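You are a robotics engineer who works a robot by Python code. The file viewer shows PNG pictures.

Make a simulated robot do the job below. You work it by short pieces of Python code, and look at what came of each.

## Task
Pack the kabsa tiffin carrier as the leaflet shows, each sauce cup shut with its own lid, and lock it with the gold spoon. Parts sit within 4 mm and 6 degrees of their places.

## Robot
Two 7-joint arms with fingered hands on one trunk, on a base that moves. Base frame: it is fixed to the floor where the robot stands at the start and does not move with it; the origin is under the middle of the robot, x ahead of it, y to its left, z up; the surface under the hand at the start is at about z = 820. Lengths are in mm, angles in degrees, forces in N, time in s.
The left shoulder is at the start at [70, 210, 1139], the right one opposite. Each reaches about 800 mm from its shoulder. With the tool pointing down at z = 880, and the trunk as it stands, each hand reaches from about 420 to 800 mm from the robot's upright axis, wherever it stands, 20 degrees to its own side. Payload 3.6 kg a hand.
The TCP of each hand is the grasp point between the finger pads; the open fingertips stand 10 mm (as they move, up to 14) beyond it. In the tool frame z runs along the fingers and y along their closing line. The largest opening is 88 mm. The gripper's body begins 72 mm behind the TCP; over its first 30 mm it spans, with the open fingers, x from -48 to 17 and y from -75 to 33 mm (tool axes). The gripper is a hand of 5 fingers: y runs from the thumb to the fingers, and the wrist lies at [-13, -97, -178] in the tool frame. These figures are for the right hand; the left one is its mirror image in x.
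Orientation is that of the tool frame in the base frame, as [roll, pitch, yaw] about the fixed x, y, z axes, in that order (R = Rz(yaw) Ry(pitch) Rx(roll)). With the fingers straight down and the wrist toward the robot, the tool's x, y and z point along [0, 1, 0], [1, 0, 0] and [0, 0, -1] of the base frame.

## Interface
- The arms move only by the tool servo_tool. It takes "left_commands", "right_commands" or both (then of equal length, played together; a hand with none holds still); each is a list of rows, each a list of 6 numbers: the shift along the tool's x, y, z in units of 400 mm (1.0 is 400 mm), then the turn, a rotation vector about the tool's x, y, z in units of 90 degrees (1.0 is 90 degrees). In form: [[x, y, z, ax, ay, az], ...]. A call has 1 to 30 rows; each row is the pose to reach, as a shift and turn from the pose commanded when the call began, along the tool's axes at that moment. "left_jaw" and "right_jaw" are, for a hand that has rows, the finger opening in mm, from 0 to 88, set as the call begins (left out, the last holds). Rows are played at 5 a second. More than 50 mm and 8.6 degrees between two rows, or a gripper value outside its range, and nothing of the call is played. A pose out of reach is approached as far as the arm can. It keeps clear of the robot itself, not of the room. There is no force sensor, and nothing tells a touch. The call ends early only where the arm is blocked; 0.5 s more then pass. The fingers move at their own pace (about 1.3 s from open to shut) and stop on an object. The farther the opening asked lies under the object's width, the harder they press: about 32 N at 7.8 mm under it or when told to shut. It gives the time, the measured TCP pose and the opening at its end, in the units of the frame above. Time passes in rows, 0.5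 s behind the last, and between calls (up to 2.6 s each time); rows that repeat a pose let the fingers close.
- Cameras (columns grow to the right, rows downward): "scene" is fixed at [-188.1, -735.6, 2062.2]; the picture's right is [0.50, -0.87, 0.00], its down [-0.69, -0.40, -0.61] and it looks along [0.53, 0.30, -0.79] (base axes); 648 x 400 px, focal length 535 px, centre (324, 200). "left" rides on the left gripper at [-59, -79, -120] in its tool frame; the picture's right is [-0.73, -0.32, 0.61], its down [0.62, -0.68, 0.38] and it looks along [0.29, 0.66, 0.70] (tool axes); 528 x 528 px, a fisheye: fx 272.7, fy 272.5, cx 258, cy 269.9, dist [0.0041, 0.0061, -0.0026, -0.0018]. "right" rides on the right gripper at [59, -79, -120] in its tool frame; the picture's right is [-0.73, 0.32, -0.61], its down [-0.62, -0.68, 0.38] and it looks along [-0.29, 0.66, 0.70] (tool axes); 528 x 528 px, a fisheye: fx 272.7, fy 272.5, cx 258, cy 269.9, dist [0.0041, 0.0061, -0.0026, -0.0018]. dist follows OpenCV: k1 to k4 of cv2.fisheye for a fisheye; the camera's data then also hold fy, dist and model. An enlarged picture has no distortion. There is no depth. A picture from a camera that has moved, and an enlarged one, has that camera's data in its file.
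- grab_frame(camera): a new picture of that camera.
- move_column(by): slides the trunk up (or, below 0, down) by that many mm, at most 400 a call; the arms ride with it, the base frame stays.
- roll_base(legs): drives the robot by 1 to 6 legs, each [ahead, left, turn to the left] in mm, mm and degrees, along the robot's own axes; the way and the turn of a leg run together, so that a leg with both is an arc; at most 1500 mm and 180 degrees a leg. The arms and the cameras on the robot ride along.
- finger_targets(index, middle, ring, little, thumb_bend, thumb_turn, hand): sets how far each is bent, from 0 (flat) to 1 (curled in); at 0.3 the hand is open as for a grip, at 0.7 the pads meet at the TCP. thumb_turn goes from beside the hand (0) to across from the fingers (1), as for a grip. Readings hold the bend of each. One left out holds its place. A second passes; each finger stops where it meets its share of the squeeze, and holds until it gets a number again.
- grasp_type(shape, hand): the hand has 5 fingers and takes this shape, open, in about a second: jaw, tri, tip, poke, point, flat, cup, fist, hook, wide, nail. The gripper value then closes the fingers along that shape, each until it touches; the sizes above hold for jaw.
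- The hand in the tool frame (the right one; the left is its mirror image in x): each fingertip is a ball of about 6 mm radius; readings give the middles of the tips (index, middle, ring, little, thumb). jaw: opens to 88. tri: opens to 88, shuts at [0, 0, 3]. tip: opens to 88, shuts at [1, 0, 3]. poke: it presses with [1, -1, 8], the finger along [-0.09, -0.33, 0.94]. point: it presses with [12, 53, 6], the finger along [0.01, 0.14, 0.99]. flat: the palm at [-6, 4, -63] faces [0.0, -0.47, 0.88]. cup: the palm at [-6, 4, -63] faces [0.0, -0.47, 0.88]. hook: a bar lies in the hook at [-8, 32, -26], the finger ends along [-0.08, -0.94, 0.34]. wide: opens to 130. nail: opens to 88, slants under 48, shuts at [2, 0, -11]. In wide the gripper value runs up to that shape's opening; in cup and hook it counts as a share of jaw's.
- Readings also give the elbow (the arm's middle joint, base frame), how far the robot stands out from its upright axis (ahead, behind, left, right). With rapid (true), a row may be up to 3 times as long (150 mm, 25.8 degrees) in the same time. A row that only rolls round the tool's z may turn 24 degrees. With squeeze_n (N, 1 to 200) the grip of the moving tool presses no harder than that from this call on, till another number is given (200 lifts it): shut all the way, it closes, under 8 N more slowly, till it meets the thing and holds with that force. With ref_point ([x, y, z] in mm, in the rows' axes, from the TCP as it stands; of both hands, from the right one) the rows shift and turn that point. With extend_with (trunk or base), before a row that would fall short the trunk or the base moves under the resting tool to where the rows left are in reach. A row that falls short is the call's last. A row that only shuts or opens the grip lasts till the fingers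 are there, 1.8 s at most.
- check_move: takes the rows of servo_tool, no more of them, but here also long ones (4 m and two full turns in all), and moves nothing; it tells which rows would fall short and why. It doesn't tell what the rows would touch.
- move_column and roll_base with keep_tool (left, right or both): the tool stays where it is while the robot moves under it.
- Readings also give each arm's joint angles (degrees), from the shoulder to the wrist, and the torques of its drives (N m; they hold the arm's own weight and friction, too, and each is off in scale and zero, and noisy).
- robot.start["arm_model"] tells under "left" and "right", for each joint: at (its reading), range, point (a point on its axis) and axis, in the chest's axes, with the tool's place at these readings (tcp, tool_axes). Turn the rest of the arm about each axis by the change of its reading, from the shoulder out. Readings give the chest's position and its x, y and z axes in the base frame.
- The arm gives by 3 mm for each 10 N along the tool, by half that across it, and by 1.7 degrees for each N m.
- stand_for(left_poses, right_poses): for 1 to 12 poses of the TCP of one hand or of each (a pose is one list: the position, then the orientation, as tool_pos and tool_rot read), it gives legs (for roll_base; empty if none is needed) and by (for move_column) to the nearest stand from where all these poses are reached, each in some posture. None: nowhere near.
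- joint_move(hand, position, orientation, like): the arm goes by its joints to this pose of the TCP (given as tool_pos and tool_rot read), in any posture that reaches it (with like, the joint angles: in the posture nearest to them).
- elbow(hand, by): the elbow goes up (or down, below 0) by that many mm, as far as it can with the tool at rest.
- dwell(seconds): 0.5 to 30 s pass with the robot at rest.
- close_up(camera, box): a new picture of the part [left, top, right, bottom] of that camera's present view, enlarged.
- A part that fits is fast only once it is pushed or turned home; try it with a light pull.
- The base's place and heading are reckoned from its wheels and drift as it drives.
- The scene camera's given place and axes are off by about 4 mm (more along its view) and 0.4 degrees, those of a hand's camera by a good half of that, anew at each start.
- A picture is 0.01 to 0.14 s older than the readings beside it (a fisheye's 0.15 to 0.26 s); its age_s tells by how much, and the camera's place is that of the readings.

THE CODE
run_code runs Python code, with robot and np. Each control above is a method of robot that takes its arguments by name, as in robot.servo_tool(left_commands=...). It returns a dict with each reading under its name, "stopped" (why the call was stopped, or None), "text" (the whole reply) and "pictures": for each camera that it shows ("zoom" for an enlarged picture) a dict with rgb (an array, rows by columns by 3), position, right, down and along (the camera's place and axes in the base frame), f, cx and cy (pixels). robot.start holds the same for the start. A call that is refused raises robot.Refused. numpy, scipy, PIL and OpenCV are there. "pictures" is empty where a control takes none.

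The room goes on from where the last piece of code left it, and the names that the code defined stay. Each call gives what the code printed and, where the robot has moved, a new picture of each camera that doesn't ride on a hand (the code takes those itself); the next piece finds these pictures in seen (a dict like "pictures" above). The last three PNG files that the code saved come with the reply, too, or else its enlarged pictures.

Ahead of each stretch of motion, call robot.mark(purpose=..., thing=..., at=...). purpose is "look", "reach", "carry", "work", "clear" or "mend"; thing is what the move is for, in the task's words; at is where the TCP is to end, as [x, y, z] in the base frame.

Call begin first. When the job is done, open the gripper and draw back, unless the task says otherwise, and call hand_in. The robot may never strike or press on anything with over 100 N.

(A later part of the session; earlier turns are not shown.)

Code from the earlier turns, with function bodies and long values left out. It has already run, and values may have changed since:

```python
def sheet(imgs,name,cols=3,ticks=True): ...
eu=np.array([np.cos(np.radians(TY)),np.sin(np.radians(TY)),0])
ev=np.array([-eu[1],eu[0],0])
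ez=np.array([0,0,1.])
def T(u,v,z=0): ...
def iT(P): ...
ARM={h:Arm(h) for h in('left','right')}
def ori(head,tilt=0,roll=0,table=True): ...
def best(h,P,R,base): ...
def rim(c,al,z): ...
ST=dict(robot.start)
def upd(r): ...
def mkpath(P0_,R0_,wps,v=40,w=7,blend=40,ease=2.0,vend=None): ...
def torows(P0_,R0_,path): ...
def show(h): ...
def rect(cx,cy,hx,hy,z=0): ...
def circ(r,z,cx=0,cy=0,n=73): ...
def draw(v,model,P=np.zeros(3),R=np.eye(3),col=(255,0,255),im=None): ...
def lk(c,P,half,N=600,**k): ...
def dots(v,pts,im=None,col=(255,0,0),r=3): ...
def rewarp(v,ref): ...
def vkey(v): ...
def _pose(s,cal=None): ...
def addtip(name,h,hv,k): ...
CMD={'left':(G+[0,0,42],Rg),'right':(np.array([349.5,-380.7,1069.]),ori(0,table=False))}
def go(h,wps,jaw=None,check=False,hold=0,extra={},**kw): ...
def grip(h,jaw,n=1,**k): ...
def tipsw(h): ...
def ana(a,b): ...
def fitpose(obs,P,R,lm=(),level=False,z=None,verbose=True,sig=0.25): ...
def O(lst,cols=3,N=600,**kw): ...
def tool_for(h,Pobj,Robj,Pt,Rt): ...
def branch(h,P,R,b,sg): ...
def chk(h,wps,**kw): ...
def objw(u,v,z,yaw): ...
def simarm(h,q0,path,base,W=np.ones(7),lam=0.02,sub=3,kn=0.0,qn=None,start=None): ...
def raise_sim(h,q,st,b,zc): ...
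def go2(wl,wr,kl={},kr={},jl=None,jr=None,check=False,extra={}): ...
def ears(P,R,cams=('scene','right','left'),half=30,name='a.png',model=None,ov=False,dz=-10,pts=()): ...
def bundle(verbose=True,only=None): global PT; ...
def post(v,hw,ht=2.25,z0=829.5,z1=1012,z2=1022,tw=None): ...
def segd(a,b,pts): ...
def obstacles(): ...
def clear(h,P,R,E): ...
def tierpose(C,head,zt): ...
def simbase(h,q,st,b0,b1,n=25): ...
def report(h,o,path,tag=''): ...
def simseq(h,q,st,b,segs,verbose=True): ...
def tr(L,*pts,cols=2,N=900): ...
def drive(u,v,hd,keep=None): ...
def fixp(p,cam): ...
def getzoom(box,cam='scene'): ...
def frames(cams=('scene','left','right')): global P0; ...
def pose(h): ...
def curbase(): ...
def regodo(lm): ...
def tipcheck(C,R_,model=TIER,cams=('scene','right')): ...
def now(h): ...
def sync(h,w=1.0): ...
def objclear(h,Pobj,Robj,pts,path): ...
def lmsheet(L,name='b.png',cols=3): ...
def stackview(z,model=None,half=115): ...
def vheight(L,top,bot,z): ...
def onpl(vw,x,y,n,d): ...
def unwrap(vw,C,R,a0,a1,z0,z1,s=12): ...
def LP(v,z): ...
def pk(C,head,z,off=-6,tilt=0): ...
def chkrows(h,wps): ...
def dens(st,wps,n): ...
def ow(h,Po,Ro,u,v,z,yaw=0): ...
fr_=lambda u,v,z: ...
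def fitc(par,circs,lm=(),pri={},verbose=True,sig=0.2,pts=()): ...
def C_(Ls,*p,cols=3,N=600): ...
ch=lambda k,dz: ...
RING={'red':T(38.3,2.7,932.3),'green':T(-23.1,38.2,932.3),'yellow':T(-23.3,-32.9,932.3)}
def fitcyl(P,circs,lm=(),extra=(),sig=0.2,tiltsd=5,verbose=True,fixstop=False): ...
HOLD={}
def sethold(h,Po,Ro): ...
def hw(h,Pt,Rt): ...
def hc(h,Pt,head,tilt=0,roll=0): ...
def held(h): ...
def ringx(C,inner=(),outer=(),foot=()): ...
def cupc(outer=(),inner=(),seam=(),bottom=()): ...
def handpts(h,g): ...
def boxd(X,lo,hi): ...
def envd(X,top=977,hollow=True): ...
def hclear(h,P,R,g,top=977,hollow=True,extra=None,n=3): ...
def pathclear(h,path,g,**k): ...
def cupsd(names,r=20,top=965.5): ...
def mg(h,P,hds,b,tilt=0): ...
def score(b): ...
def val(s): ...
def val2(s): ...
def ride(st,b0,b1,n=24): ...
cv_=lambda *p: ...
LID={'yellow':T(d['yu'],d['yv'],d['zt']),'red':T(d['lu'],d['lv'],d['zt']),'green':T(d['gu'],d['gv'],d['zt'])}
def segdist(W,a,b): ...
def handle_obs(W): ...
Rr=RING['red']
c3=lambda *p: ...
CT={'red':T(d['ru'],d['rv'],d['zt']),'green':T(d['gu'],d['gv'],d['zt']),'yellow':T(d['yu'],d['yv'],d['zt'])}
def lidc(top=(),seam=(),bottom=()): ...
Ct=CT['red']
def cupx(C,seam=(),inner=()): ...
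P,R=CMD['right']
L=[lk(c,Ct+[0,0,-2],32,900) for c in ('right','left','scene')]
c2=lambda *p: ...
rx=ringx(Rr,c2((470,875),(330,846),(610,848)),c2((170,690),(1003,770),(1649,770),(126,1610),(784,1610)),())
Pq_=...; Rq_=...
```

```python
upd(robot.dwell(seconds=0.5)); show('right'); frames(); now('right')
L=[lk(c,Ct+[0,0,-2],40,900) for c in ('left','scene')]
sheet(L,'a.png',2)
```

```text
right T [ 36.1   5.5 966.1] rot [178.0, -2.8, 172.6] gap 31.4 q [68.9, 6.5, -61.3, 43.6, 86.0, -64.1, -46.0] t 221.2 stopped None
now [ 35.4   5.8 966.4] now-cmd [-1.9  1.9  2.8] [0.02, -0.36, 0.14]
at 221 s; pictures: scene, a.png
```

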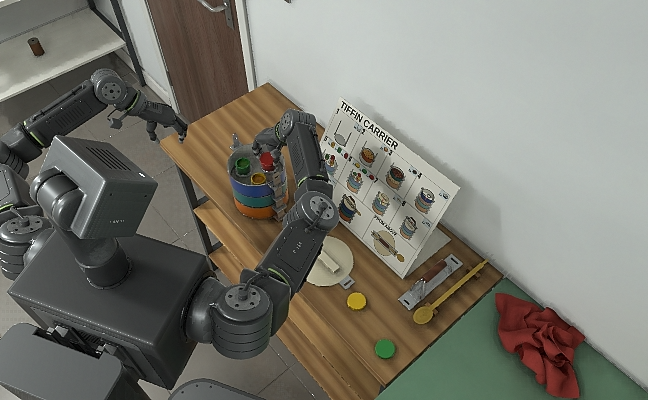

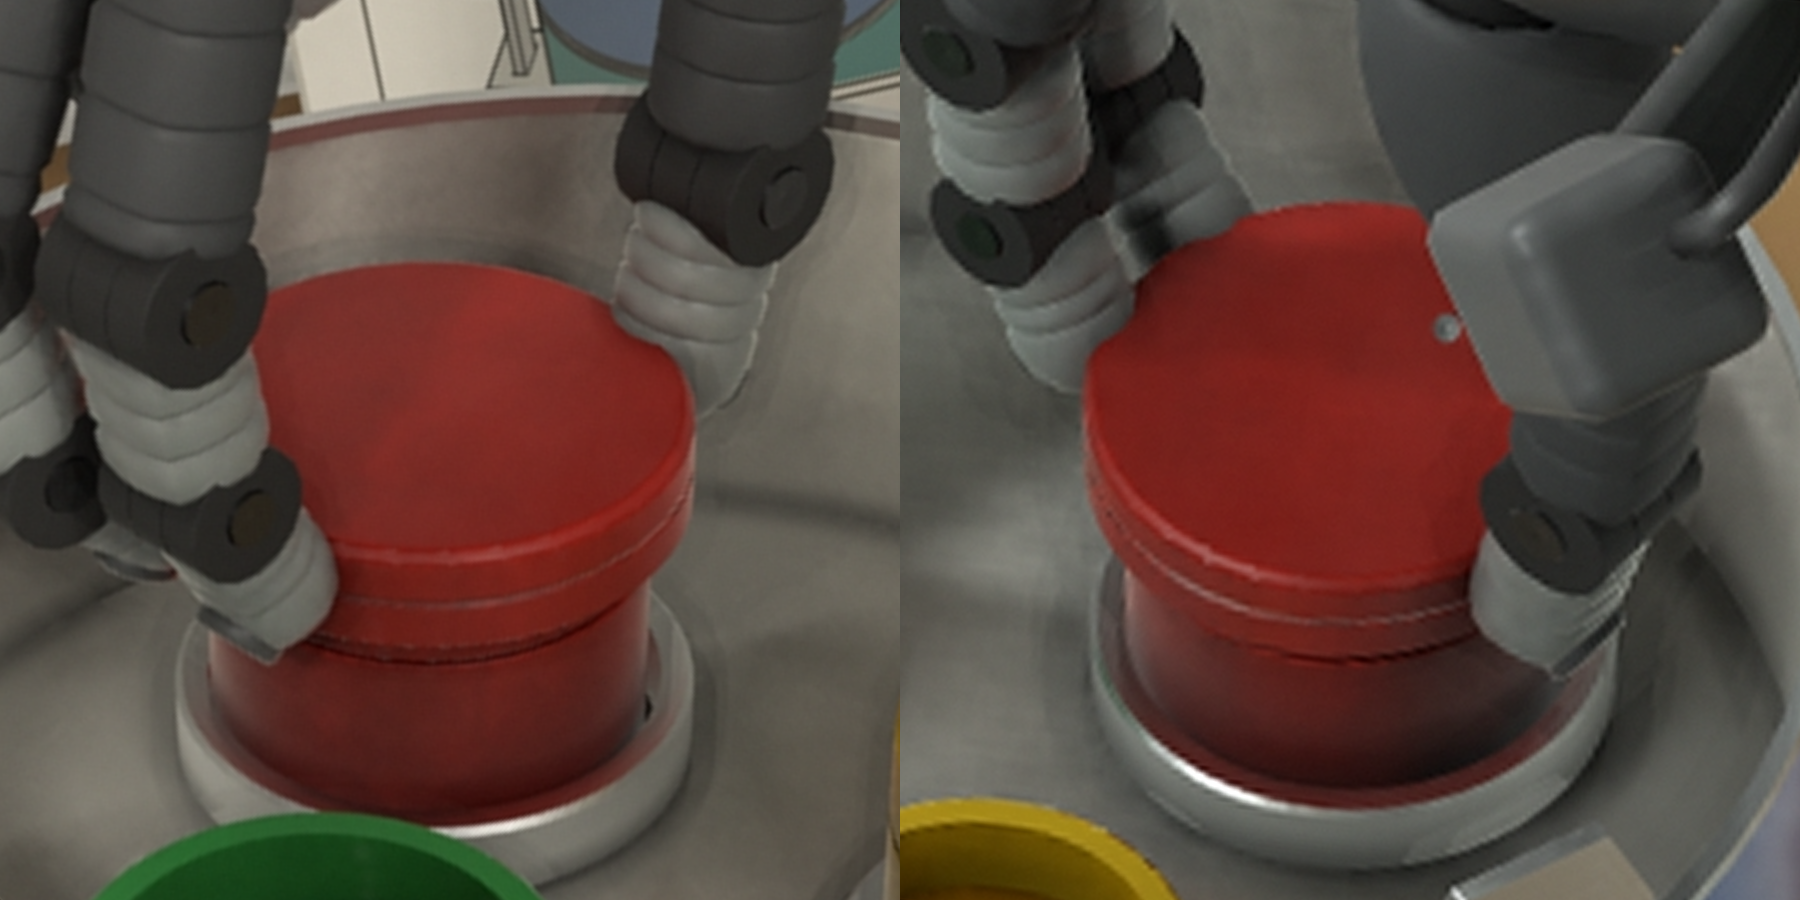

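```python
P,R=CMD['right']
r=go('right',[(P-4*ez,R)],v=2,ease=0.5,hold=1)
print(ST['right_fingertips'])
r=go('right',[(P+6.5*ez-0.5*ev,R)],v=3,ease=1,hold=1)
frames(); now('right')
L=[lk(c,Ct+[0,0,-2],40,900) for c in ('left','scene')]
sheet(L,'a.png',2)
```

```text
!! [-1.3  1.2  6.4] time: 222.2
left_tool_pos: [430.9, 85.2, 1073.5]
left_tool_rot: [-179.8, 0.0, 39.5]
left_finger_gap: 46.4
left_shape: tri
left_bend: [0.49, 0.49, 0.95, 0.96, 0.49, 1.0]
left_fingertips: [[-7.7, 29.0, 2.8], [7.1, 28.8, 2.8], [21.3, -4.9, -46.0], [29.7, -7.0, -51.7], [-0.7, -29.8, 3.0]]
left_joint angles: [66.2, 58.5, -57.4, 97.7, 95.9, -70.4, -28.0]
left_joint torques: [14.12, 4.08, 7.72, 0.06, 0.27, 0.43, -0.02]
left_elbow: [104.7, 255.0, 1191.2]
right_tool_pos: [577.7, -106.8, 966.0]
right_tool_rot: [177.8, -2.7, 172.7]
right_finger_gap: 31.5
right_shape: tri
right_bend: [0.56, 0.54, 1.0, 1.0, 0.55, 1.0]
right_fingertips: [[7.8, 22.1, 3.5], [-6.8, 24.0, 3.5], [-20.2, -3.7, -54.5], [-31.0, -
right T [ 35.7   4.6 966. ] rot [177.8, -2.7, 172.7] gap 31.5 q [68.8, 6.2, -61.1, 43.0, 86.0, -64.0, -46.6] t 222.2 stopped None
  meas-cmd [-1.6  0.7  6.4] [0.21, -0.32, 0.28]
[[7.8, 22.1, 3.5], [-6.8, 24.0, 3.5], [-20.2, -3.7, -54.5], [-31.0, -3.8, -59.0], [0.5, -28.0, 2.7]]
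right T [ 36.1   3.8 969.2] rot [178.0, -2.9, 172.6] gap 31.5 q [68.7, 7.1, -61.2, 45.1, 85.6, -64.4, -45.0] t 223.5 stopped None
  meas-cmd [-1.3  0.4 -0.9] [-0.02, -0.16, 0.19]
now [ 35.5   3.3 968.8] now-cmd [-1.8 -0.  -1.3] [-0.02, -0.18, 0.05]
at 224 s; pictures: scene, a.png
```

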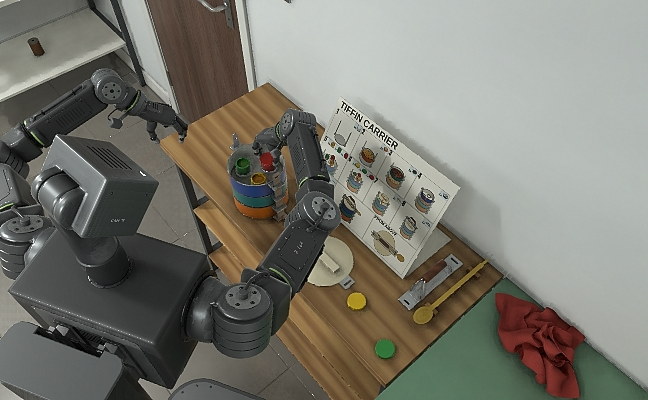

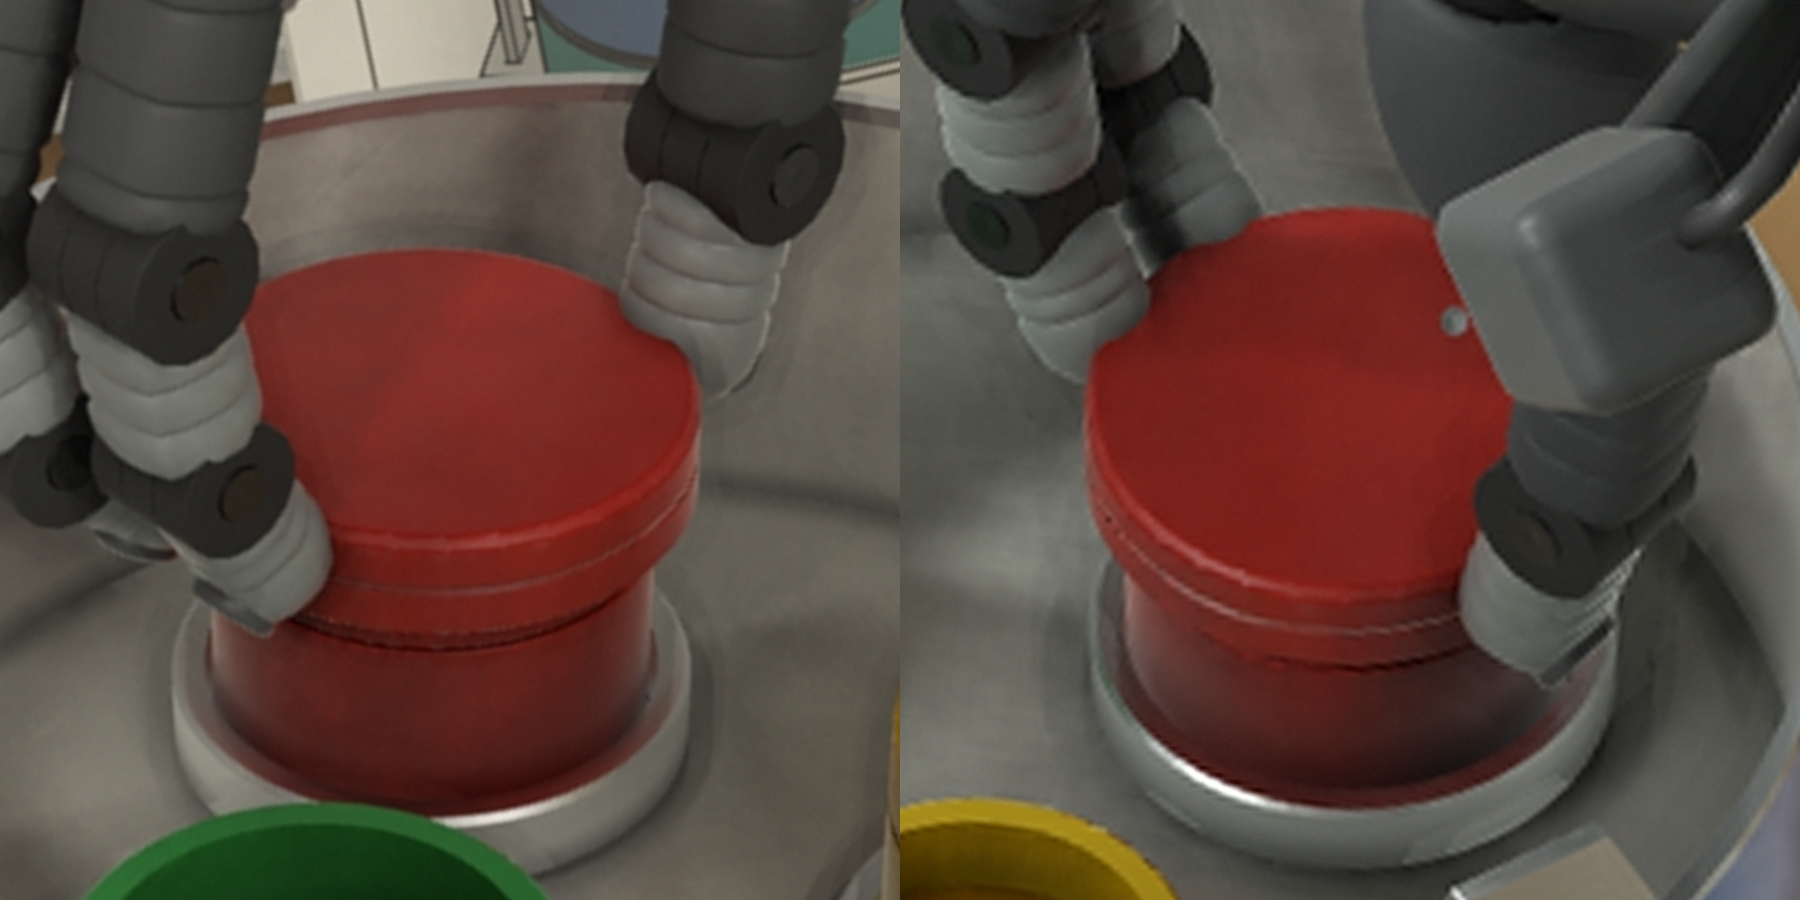

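```python
P,R=CMD['right']
r=go('right',[(P+4.5*ez,R)],v=3,ease=1,hold=2)
frames(); now('right')
L=[lk(c,Ct+[0,0,-2],40,900) for c in ('left','scene')]
sheet(L,'a.png',2)
```

```text
right T [ 35.5   3.1 973.7] rot [177.9, -2.8, 172.7] gap 31.5 q [68.9, 7.5, -61.1, 46.1, 85.5, -64.7, -44.3] t 224.7 stopped None
  meas-cmd [-1.8 -0.3 -0.9] [0.09, -0.24, 0.29]
now [ 36.4   3.7 973.7] now-cmd [-0.9  0.4 -0.9] [-0.02, -0.1, 0.1]
at 225 s; pictures: scene, a.png
```

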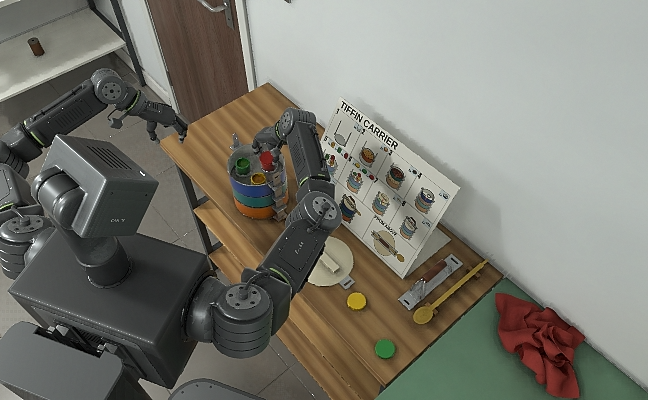

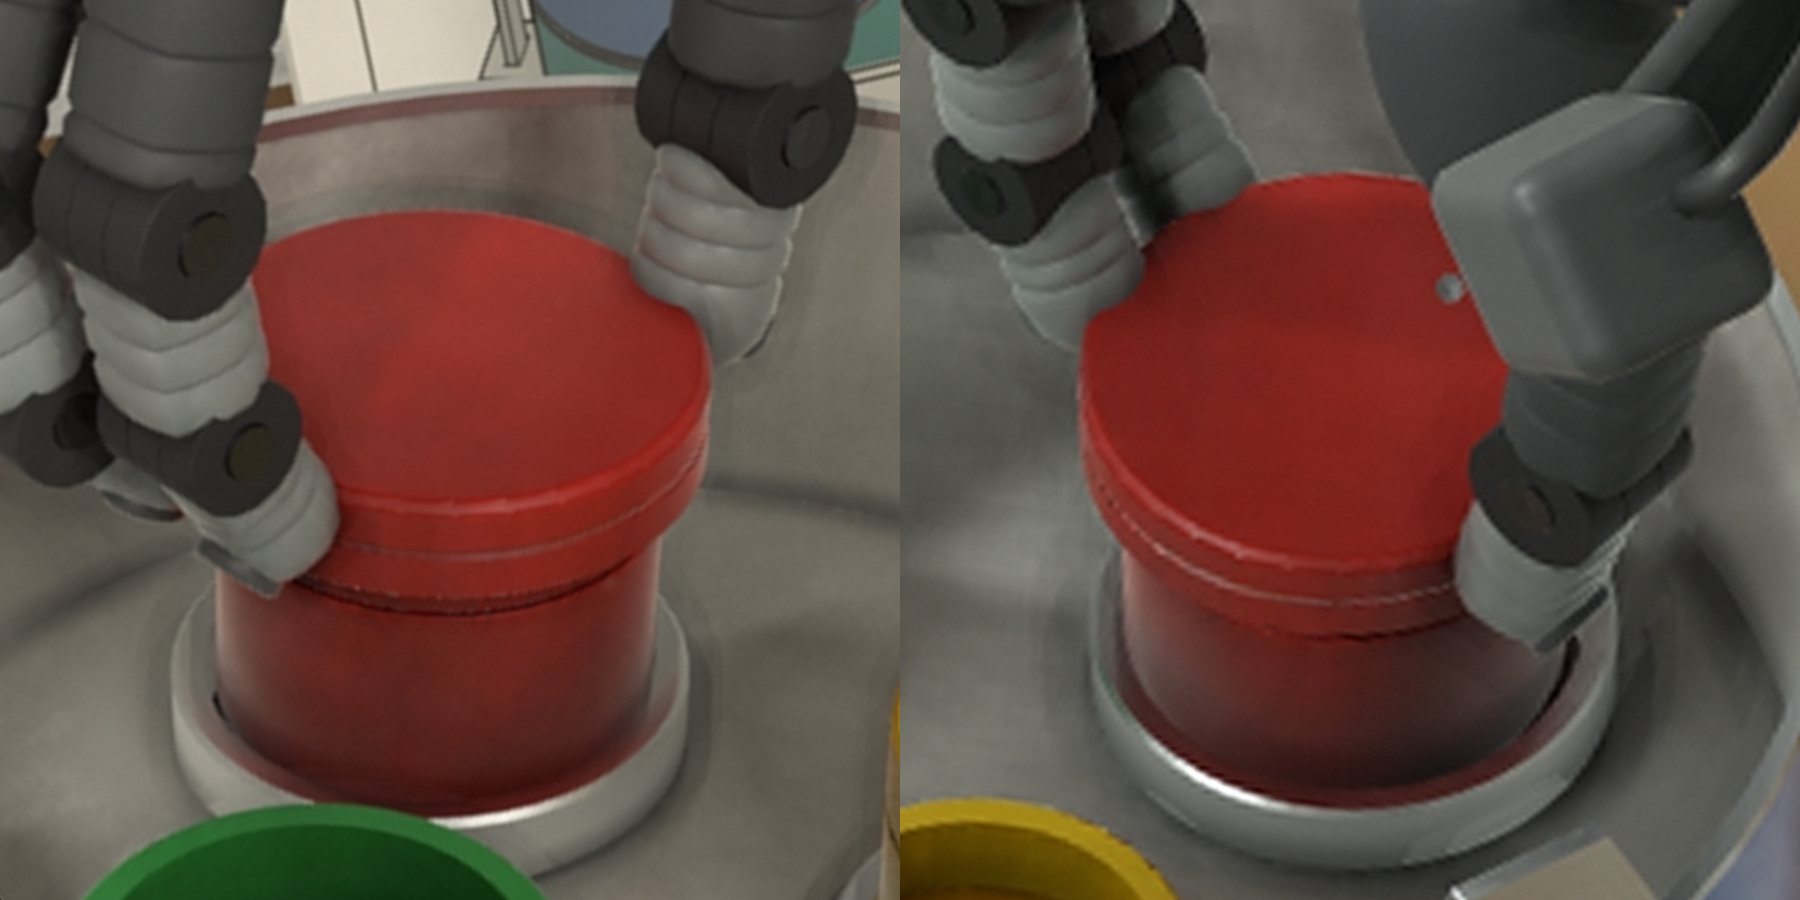

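```python
import inspect
print(iT(CMD['right'][0]),iT(CMD['left'][0]),HOLD['right'])
print(CT,RING,LID,PT.keys())
```

```text
[ 37.3   3.3 974.6] [-163.   138.7 1071.7] (array([ 0.1, -1.2, -3.3]), array([[-1. ,  0.1,  0.1],
       [ 0.1,  1. ,  0. ],
       [-0.1,  0. , -1. ]]))
{'red': array([ 576.1, -105.8,  964.9]), 'green': array([530.8, -51.6, 964.9]), 'yellow': array([ 507.2, -119.8,  964.9])} {'red': array([ 576.7, -105.3,  932.3]), 'green': array([530. , -52. , 932.3]), 'yellow': array([ 507. , -119.3,  932.3])} {'yellow': array([ 384.7, -490.3,  832.3]), 'red': array([ 338.6, -549.7,  832.3]), 'green': array([ 307.9, -608.9,  832.3])} dict_keys(['nt_near', 'nt_far', 'wt_near', 'wt_far', 'nf_near', 'nf_far', 'npost_foot', 'oear_near', 'bear_near', 'bear_far', 'tear_near', 'tear_far', 'leaf_bl', 'oear_far', 'cear_near', 'cear_far', 'leaf_tl', 'leaf_top', 'li', 'lm', 'lt', 'wf_near', 'wf_far', 'cn_near', 'cn_far'])
at 225 s; pictures: none, as the robot has not moved
```

```python
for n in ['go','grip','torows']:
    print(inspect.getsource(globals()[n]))
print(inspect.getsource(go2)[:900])
print({k:iT(v) for k,v in LID.items()})
frames()
L=[lk(c,CT['red'],60) for c in ('scene','left','right')]+[lk('scene',T(0,-250,830),380),lk('scene',LID['yellow'],60),lk('left',LID['yellow'],60)]
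sheet(L,'a.png',3)
```

```text
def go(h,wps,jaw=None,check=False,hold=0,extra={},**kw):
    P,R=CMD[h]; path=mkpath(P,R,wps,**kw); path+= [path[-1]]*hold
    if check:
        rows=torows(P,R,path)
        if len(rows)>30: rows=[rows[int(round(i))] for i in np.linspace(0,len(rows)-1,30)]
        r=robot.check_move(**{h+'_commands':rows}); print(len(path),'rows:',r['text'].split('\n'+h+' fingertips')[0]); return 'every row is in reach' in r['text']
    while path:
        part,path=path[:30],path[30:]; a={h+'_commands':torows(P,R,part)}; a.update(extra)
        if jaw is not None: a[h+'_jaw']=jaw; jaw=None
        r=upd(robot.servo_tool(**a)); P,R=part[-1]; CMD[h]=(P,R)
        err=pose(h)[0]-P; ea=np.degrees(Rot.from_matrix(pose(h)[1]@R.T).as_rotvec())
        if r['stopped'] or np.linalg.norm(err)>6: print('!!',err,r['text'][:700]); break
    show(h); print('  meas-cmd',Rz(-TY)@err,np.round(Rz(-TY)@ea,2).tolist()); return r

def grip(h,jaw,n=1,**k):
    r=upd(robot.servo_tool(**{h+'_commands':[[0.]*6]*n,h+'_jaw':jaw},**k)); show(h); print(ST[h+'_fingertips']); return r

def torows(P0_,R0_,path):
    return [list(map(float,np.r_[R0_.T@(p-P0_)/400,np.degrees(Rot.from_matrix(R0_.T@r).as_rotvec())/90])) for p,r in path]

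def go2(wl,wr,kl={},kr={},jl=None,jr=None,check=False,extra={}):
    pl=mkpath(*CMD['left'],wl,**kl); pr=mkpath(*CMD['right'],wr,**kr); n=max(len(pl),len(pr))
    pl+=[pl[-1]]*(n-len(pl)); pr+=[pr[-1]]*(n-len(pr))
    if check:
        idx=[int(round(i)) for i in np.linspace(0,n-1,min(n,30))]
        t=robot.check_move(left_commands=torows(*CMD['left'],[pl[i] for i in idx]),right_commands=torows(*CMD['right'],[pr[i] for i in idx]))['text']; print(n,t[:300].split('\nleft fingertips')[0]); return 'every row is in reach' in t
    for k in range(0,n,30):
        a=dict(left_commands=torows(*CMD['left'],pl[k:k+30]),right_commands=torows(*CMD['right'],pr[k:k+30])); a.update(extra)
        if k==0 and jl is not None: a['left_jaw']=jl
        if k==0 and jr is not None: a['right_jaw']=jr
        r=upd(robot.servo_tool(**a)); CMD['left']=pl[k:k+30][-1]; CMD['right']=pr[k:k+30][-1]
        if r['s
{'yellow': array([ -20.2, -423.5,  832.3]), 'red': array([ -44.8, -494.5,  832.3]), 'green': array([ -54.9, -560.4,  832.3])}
at 225 s; pictures: a.png
```

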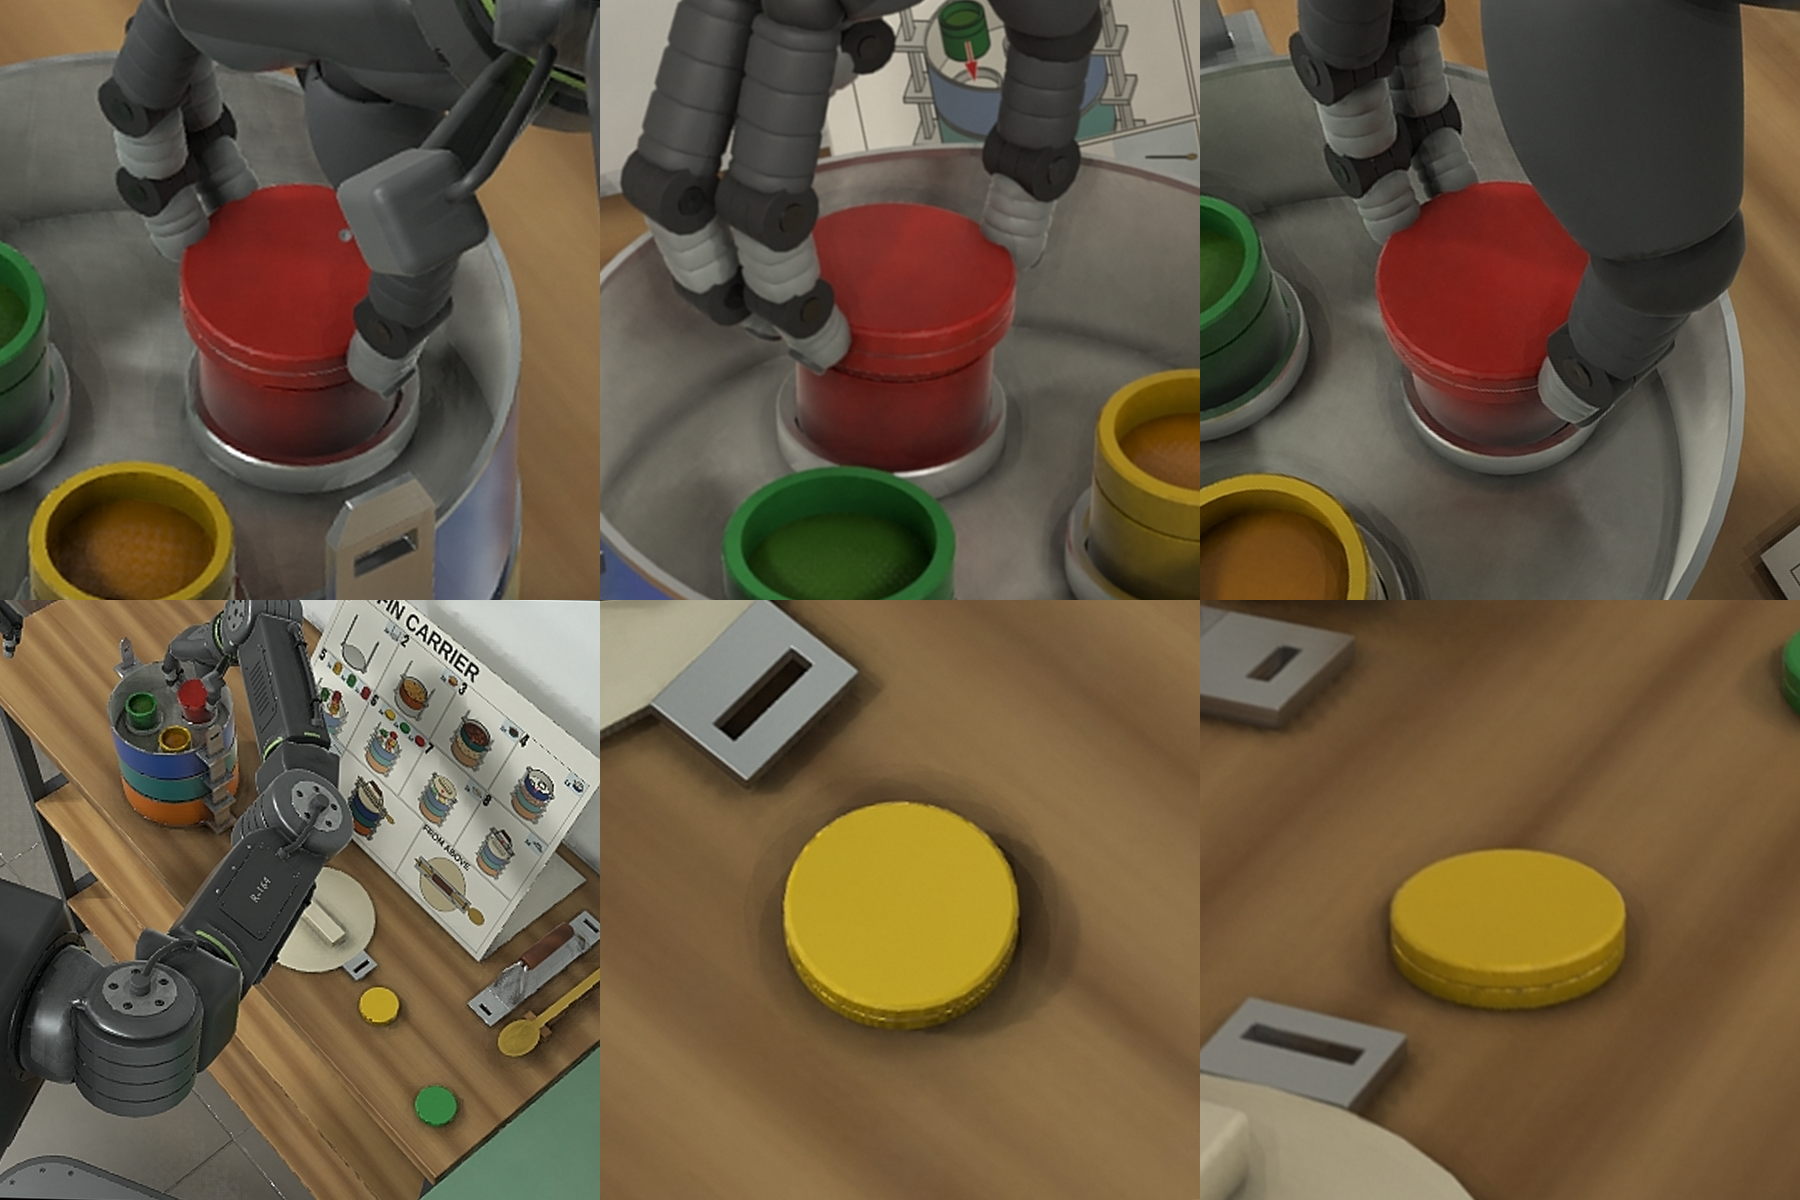

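```python
h='right'; P,R=CMD[h]
Pd=P-[0,0,5.5]
Ry=ori(125,1.3); off=-1.2*eu-0.9*ev
Py=LID['yellow']+off+1.0*Ry[:,1]; Py[2]=828.3
wps=[(Pd+[0,0,75],R),(T(15,-130,1060),ori(108,1.3)),(Py+[0,0,110]+20*ev,Ry),(Py+[0,0,30],Ry)]
path=mkpath(Pd,R,wps,v=40,w=7,blend=[30,70,50])
def ex(W):
    d=handle_obs(W); d['cover']=np.hypot(np.maximum(np.hypot(W[:,0]+1.8,W[:,1]+278)-80,0),np.maximum(W[:,2]-840,0)); d['cear']=boxd(W,(-19,-384,822),(16,-350,827)); return d
print(len(path),pathclear(h,path,54,extra=ex)); print(hclear(h,Py,Ry,58,extra=ex,n=4))
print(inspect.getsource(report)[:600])
q=np.array(ST['right_joint angles']); b=curbase()
Rp=ori(140,1.3)
simseq(h,q,(Pd,R),b,[('to lid',wps),('down',[(Py,Ry)]),('carry',[(Py+[0,0,80],Ry),(T(-22,-200,1050),ori(135,1.3)),(CT['yellow']+[0,0,80],Rp),(CT['yellow']+[0,0,5],Rp)])])
print(hclear(h,CT['yellow']+[0,0,3],Rp,47,extra=cupsd(['red','green'],r=23.4,top=970),n=5))
print(hclear(h,CT['yellow']+[0,0,3],Rp,54,extra=cupsd(['red','green'],r=23.4,top=970),n=5))
```

```text
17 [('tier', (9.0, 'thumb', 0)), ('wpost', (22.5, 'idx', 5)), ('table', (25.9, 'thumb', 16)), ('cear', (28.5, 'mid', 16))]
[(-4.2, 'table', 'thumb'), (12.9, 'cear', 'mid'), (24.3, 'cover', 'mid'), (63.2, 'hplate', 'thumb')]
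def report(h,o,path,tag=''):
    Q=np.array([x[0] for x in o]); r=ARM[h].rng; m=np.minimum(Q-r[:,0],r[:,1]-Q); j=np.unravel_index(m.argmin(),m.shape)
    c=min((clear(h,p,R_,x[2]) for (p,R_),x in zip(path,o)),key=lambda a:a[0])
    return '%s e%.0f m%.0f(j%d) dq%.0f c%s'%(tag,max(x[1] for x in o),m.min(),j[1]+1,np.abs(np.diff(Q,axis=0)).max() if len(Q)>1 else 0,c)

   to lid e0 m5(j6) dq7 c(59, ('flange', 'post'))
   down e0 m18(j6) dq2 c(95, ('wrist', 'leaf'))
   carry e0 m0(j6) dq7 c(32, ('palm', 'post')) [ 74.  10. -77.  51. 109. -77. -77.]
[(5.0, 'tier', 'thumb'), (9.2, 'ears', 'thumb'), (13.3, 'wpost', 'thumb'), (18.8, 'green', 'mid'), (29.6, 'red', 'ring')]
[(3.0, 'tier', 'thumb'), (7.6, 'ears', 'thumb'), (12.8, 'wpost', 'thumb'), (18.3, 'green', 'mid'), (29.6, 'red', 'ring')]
at 225 s; pictures: none, as the robot has not moved
```

```python
for hp in (110,125):
    Ry=ori(hp,1.3); Py=LID['yellow']+off+1.0*Ry[:,1]; Py[2]=828.3
    wps=[(Pd+[0,0,70],R),(T(15,-140,1050),ori(104,1.3)),(Py+[0,0,100]+30*ev,Ry),(Py+[0,0,30],Ry)]
    path=mkpath(Pd,R,wps,v=40,w=7,blend=[30,70,50]); print(hp,pathclear(h,path,54,extra=ex))
    for hq in (140,130,120):
        Rp=ori(hq,1.3)
        car=[(Py+[0,0,60],Ry),(T(-75,-200,1005),ori((hp+hq)/2,1.3)),(T(-75,-60,1015),Rp),(CT['yellow']+[0,0,45],Rp),(CT['yellow']+[0,0,14],Rp)]
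        simseq(h,q,(Pd,R),b,[('to lid',wps),('down',[(Py,Ry)]),('carry',car),('press',[(CT['yellow'],Rp)])])
        print(hq,pathclear(h,mkpath(Py,Ry,car,v=20,blend=[40,60,40,20]),47,extra=cupsd(['red','green'],r=23.4,top=970)), hclear(h,CT['yellow']+[0,0,3],Rp,54,n=2))
```

```text
110 [('tier', (8.8, 'thumb', 0)), ('wpost', (14.4, 'idx', 5)), ('cear', (24.7, 'mid', 16)), ('table', (25.9, 'thumb', 16))]
   to lid e0 m8(j6) dq8 c(59, ('flange', 'post'))
   down e0 m32(j6) dq2 c(109, ('flange', 'leaf'))
   carry e0 m0(j6) dq10 c(39, ('palm', 'post'))
   press e0 m1(j6) dq1 c(29, ('palm', 'post')) [ 72.  10. -72.  50. 104. -79. -76.]
140 [('wpost', (10.0, 'thumb', 25)), ('tier', (10.3, 'thumb', 29)), ('ears', (14.3, 'thumb', 29)), ('green', (22.1, 'mid', 29))] [(3.0, 'tier', 'thumb'), (7.6, 'ears', 'thumb')]
   to lid e0 m8(j6) dq8 c(59, ('flange', 'post'))
   down e0 m32(j6) dq2 c(109, ('flange', 'leaf'))
   carry e0 m2(j6) dq9 c(35, ('palm', 'post'))
   press e0 m3(j6) dq1 c(24, ('palm', 'post')) [ 66.  12. -62.  59.  92. -77. -63.]
130 [('tier', (6.7, 'thumb', 29)), ('wpost', (8.2, 'thumb', 25)), ('ears', (10.8, 'thumb', 29)), ('green', (17.8, 'mid', 29))] [(-1.0, 'tier', 'thumb'), (3.4, 'ears', 'thumb')]
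   to lid e0 m8(j6) dq8 c(59, ('flange', 'post'))
   down e0 m32(j6) dq2 c(109, ('flange', 'leaf'))
   carry e0 m7(j6) dq8 c(32, ('palm', 'post'))
   press e0 m9(j6) dq1 c(20, ('palm', 'post')) [ 64.  16. -62.  67.  88. -71. -51.]
120 [('tier', (3.8, 'thumb', 29)), ('wpost', (5.9, 'thumb', 29)), ('ears', (8.2, 'thumb', 29)), ('green', (14.5, 'mid', 29))] [(-3.9, 'tier', 'thumb'), (0.7, 'ears', 'thumb')]
125 [('tier', (8.8, 'thumb', 0)), ('wpost', (14.4, 'idx', 5)), ('table', (25.9, 'thumb', 16)), ('cear', (28.5, 'mid', 16))]
   to lid e0 m8(j6) dq8 c(59, ('flange', 'post'))
   down e0 m18(j6) dq2 c(95, ('wrist', 'leaf'))
   carry e0 m0(j6) dq10 c(39, ('palm', 'post'))
   press e0 m1(j6) dq1 c(29, ('palm', 'post')) [ 72.  10. -72.  50. 104. -79. -77.]
140 [('wpost', (10.0, 'thumb', 25)), ('tier', (10.3, 'thumb', 29)), ('ears', (14.3, 'thumb', 29)), ('green', (22.1, 'mid', 29))] [(3.0, 'tier', 'thumb'), (7.6, 'ears', 'thumb')]
   to lid e0 m8(j6) dq8 c(59, ('flange', 'post'))
   down e0 m18(j6) dq2 c(95, ('wrist', 'leaf'))
   carry e0 m2(j6) dq9 c(35, ('palm', 'post'))
   press e0 m3(j6) dq1 c(24, ('palm', 'post')) [ 66.  12. -62.  59.  92. -77. -63.]
130 [('tier', (6.7, 'thumb', 29)), ('wpost', (8.2, 'thumb', 25)), ('ears', (10.8, 'thumb', 29)), ('green', (17.8, 'mid', 29))] [(-1.0, 'tier', 'thumb'), (3.4, 'ears', 'thumb')]
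   to lid e0 m8(j6) dq8 c(59, ('flange', 'post'))
   down e0 m18(j6) dq2 c(95, ('wrist', 'leaf'))
   carry e0 m7(j6) dq8 c(32, ('palm', 'post'))
   press e0 m9(j6) dq1 c(20, ('palm', 'post')) [ 64.  16. -62.  67.  88. -71. -51.]
120 [('tier', (3.8, 'thumb', 29)), ('wpost', (5.9, 'thumb', 29)), ('ears', (8.2, 'thumb', 29)), ('green', (14.5, 'mid', 29))] [(-3.9, 'tier', 'thumb'), (0.7, 'ears', 'thumb')]
at 225 s; pictures: none, as the robot has not moved
```

```python
print(q, ARM[h].rng)
for dz in (0,14,45):
    for hq in (135,140,145):
        m,Q=best(h,CT['yellow']+[0,0,dz],ori(hq,1.3),b); print(dz,hq,round(m,1),np.round(Q))
Ry=ori(115,1.3); Py=LID['yellow']+off+1.0*Ry[:,1]; Py[2]=828.3; Rp=ori(140,1.3)
wps=[(Pd+[0,0,70],R),(T(10,-140,1052),ori(104,1.3)),(Py+[0,0,100]+30*ev,Ry),(Py+[0,0,30],Ry)]
car=[(Py+[0,0,60],Ry),(T(-75,-200,1005),ori(125,1.3)),(T(-75,-60,1012),ori(138,1.3)),(CT['yellow']+[0,0,42],Rp),(CT['yellow']+[0,0,14],Rp)]
print(chk(h,wps+[(Py,Ry)]+car+[(CT['yellow'],Rp)],v=50))
```

```text
[ 68.9   7.5 -61.1  46.1  85.5 -64.7 -44.3] [[ -66.  170.]
 [ -23.  147.]
 [-147.  147.]
 [   2.  144.]
 [-164.  164.]
 [ -81.   81.]
 [-172.  172.]]
0 135 23.7 [  92.    9. -122.   54.  -25.   57.   93.]
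0 140 19.1 [  93.    6. -126.   49.  -20.   62.   86.]
0 145 14.0 [  93.    3. -131.   44.  -15.   67.   79.]
14 135 23.5 [  95.    9. -123.   55.  -24.   57.   93.]
14 140 18.9 [  95.    6. -127.   50.  -18.   62.   86.]
14 145 13.9 [  95.    3. -132.   45.  -13.   67.   80.]
45 135 21.9 [  98.   11. -122.   57.  -25.   59.   96.]
45 140 17.5 [  98.    8. -126.   53.  -19.   63.   89.]
45 145 13.0 [ 100.    3. -134.   48.   -9.   68.   81.]
every row is in reach
at 225 s; pictures: scene
```

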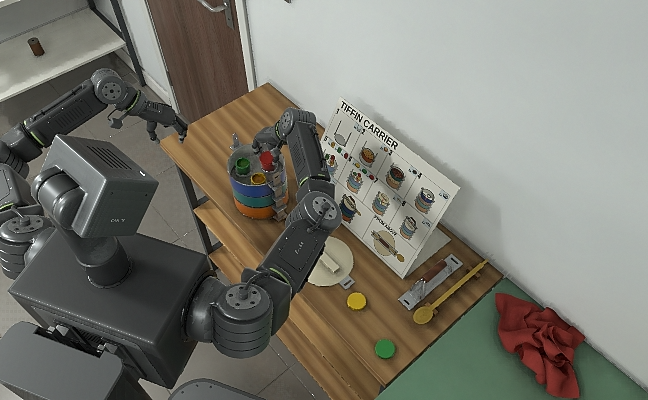

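```python
robot.mark(purpose='carry',thing='red sauce cup with its lid',at=Pd.tolist())
go(h,[(Pd,R)],v=4,ease=1)
robot.mark(purpose='clear',thing='red sauce cup lid',at=(Pd+[0,0,70]).tolist())
grip(h,54,n=1)
frames(); sheet([lk(c,CT['red'],50) for c in ('scene','left','right')],'a.png',3)
```

```text
right T [ 35.4   4.3 969.1] rot [178.0, -2.9, 172.6] gap 31.5 q [68.6, 7.2, -61.0, 45.3, 85.5, -64.4, -45.0] t 225.7 stopped None
  meas-cmd [-2.   0.9  0. ] [-0.02, -0.16, 0.19]
right T [ 35.2   4.2 969.2] rot [178.0, -2.9, 172.6] gap 53.4 q [68.6, 7.2, -61.0, 45.3, 85.5, -64.5, -45.0] t 227.3 stopped None
[[7.1, 32.8, 2.3], [-6.5, 32.6, 3.3], [-21.2, -6.1, -48.6], [-30.1, -8.6, -53.7], [-0.4, -33.6, 2.1]]
at 227 s; pictures: scene, a.png
```

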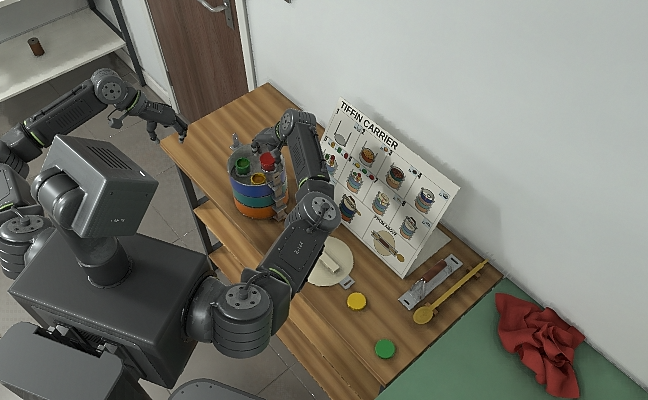

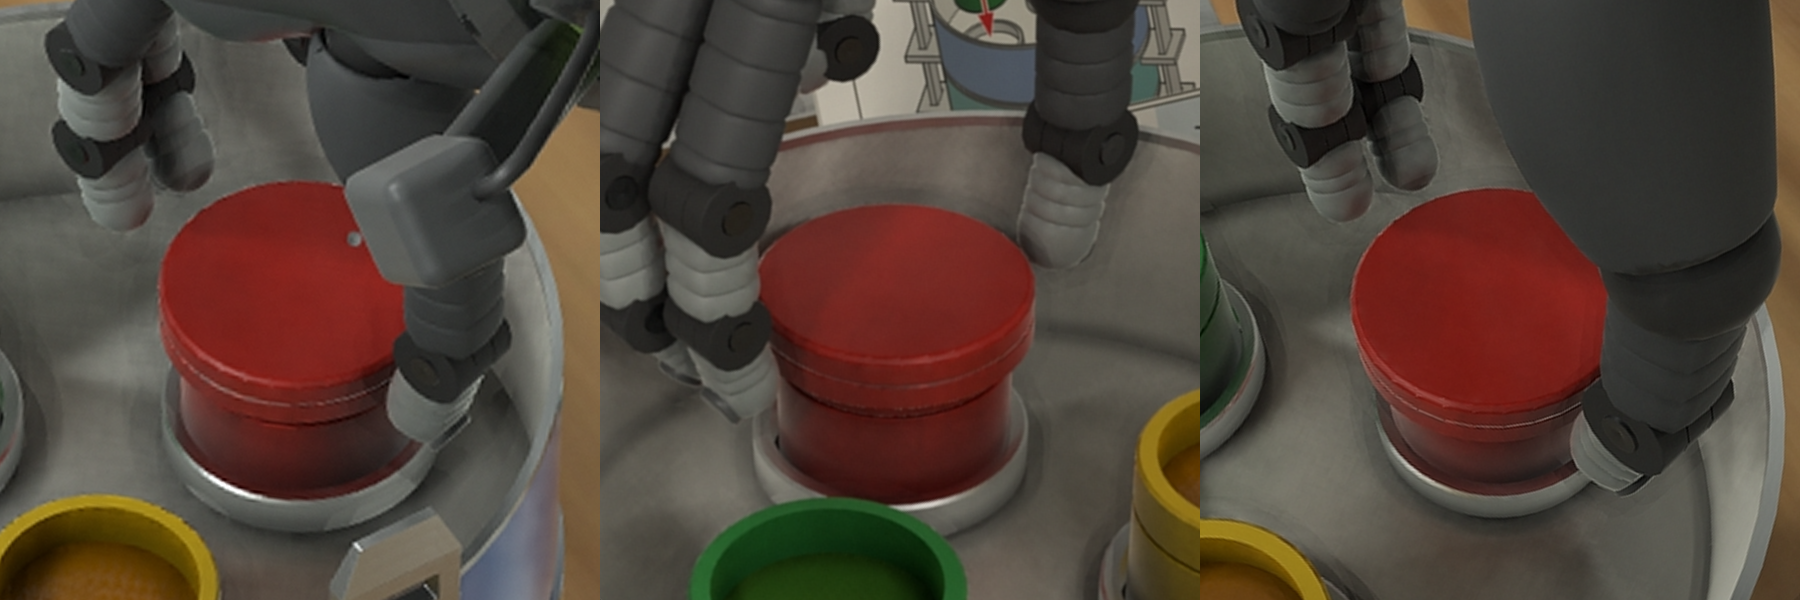

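```python
sync(h); P,R=CMD[h]
wps=[(P+[0,0,72],R),(T(12,-140,1054),ori(104,1.3)),(Py+[0,0,100]+30*ev,Ry),(Py+[0,0,30],Ry)]
print(pathclear(h,mkpath(P,R,wps,v=20,blend=[25,70,50]),54,extra=ex))
robot.mark(purpose='reach',thing='yellow lid',at=Py.tolist())
go(h,wps,v=38,w=6,blend=[25,70,50],ease=3,hold=1)
frames(); Lq=[lk(c,LID['yellow'],55) for c in ('scene','left','right')]+[lk(c,CT['red'],45) for c in ('scene','left')]+[lk('scene',CT['yellow'],45)]
sheet([draw(v,[circ(23.3,-.8),circ(23.4,-9.6)],LID['yellow']) for v in Lq[:3]]+Lq[3:],'a.png',3); now(h)
```

```text
now [ 35.4   4.2 967.8] now-cmd [-2.   0.9 -1.3] [-0.05, -0.2, 0.13]
[('tier', (7.7, 'thumb', 0)), ('wpost', (17.1, 'idx', 10)), ('cear', (25.7, 'mid', 30)), ('table', (25.9, 'thumb', 30))]
right T [ -19.8 -423.9  859.4] rot [178.7, 0.0, -173.6] gap 52.9 q [30.5, 76.2, -60.2, 97.9, 116.2, -53.4, -87.1] t 232.4 stopped None
  meas-cmd [ 2.1 -0.4  1.1] [0.0, 0.0, 0.04]
now [ -20.4 -425.1  859.4] now-cmd [ 1.4 -1.6  1.1] [-0.05, -0.03, -0.0]
at 232 s; pictures: scene, a.png
```

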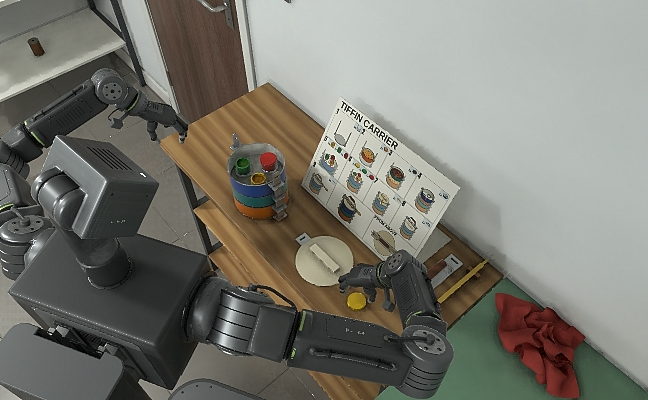

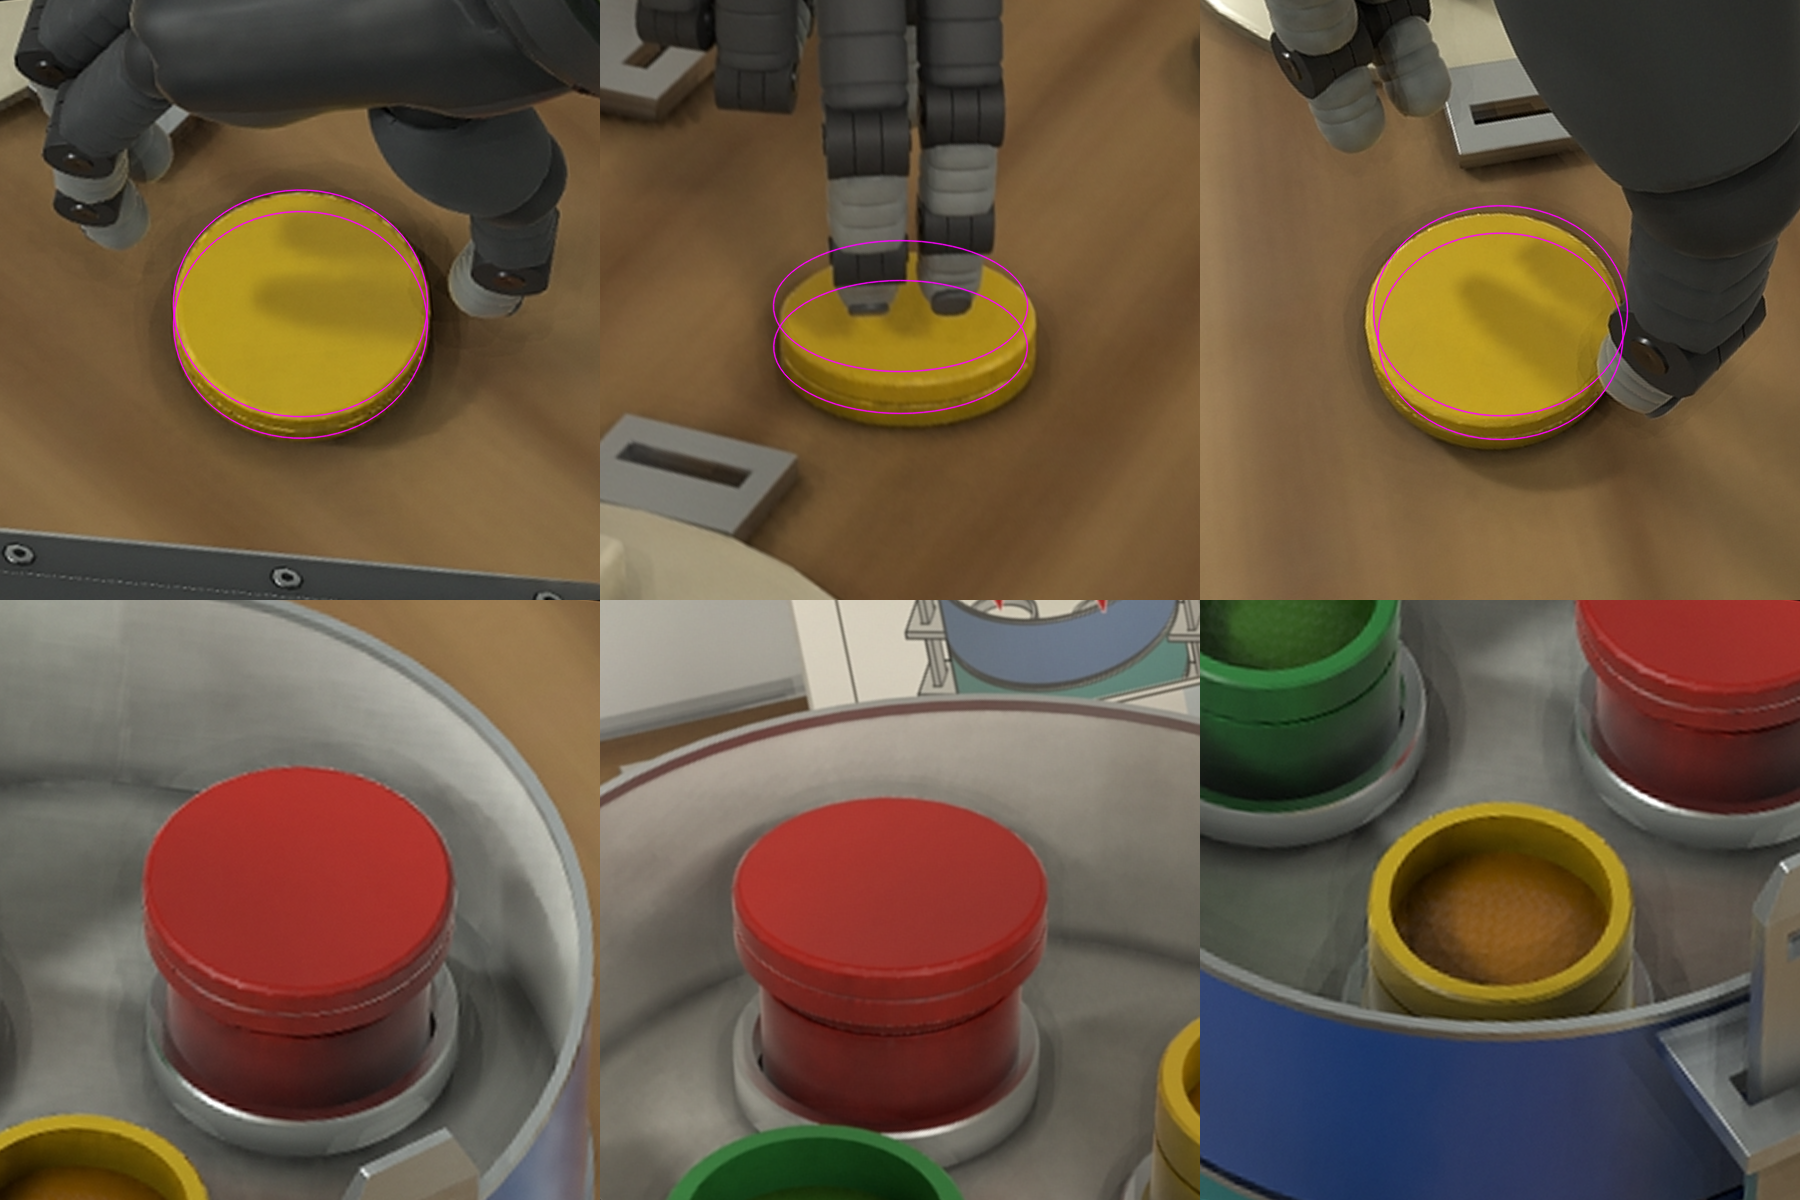

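```python
d=fitc(dict(u=-20.,v=-423.),[('u','v',831.5,23.3,C_(Lq,(1366,322),(1495,213),(1403,245),(1580,240))),('u','v',822.7,23.4,C_(Lq,(1495,448),(1420,425),(1560,430)))])
print(iT(CMD[h][0]))
```

```text
u=-21.6(1.1) v=-424.5(1.1)
 res [0.1, -0.1, -0.1, 0.0, 0.1, -0.2, -0.1] [('right', [0.4, -0.26, -0.45, 0.01, 0.02, -0.0])]
[ -21.8 -423.5  858.3]
at 232 s; pictures: none, as the robot has not moved
```

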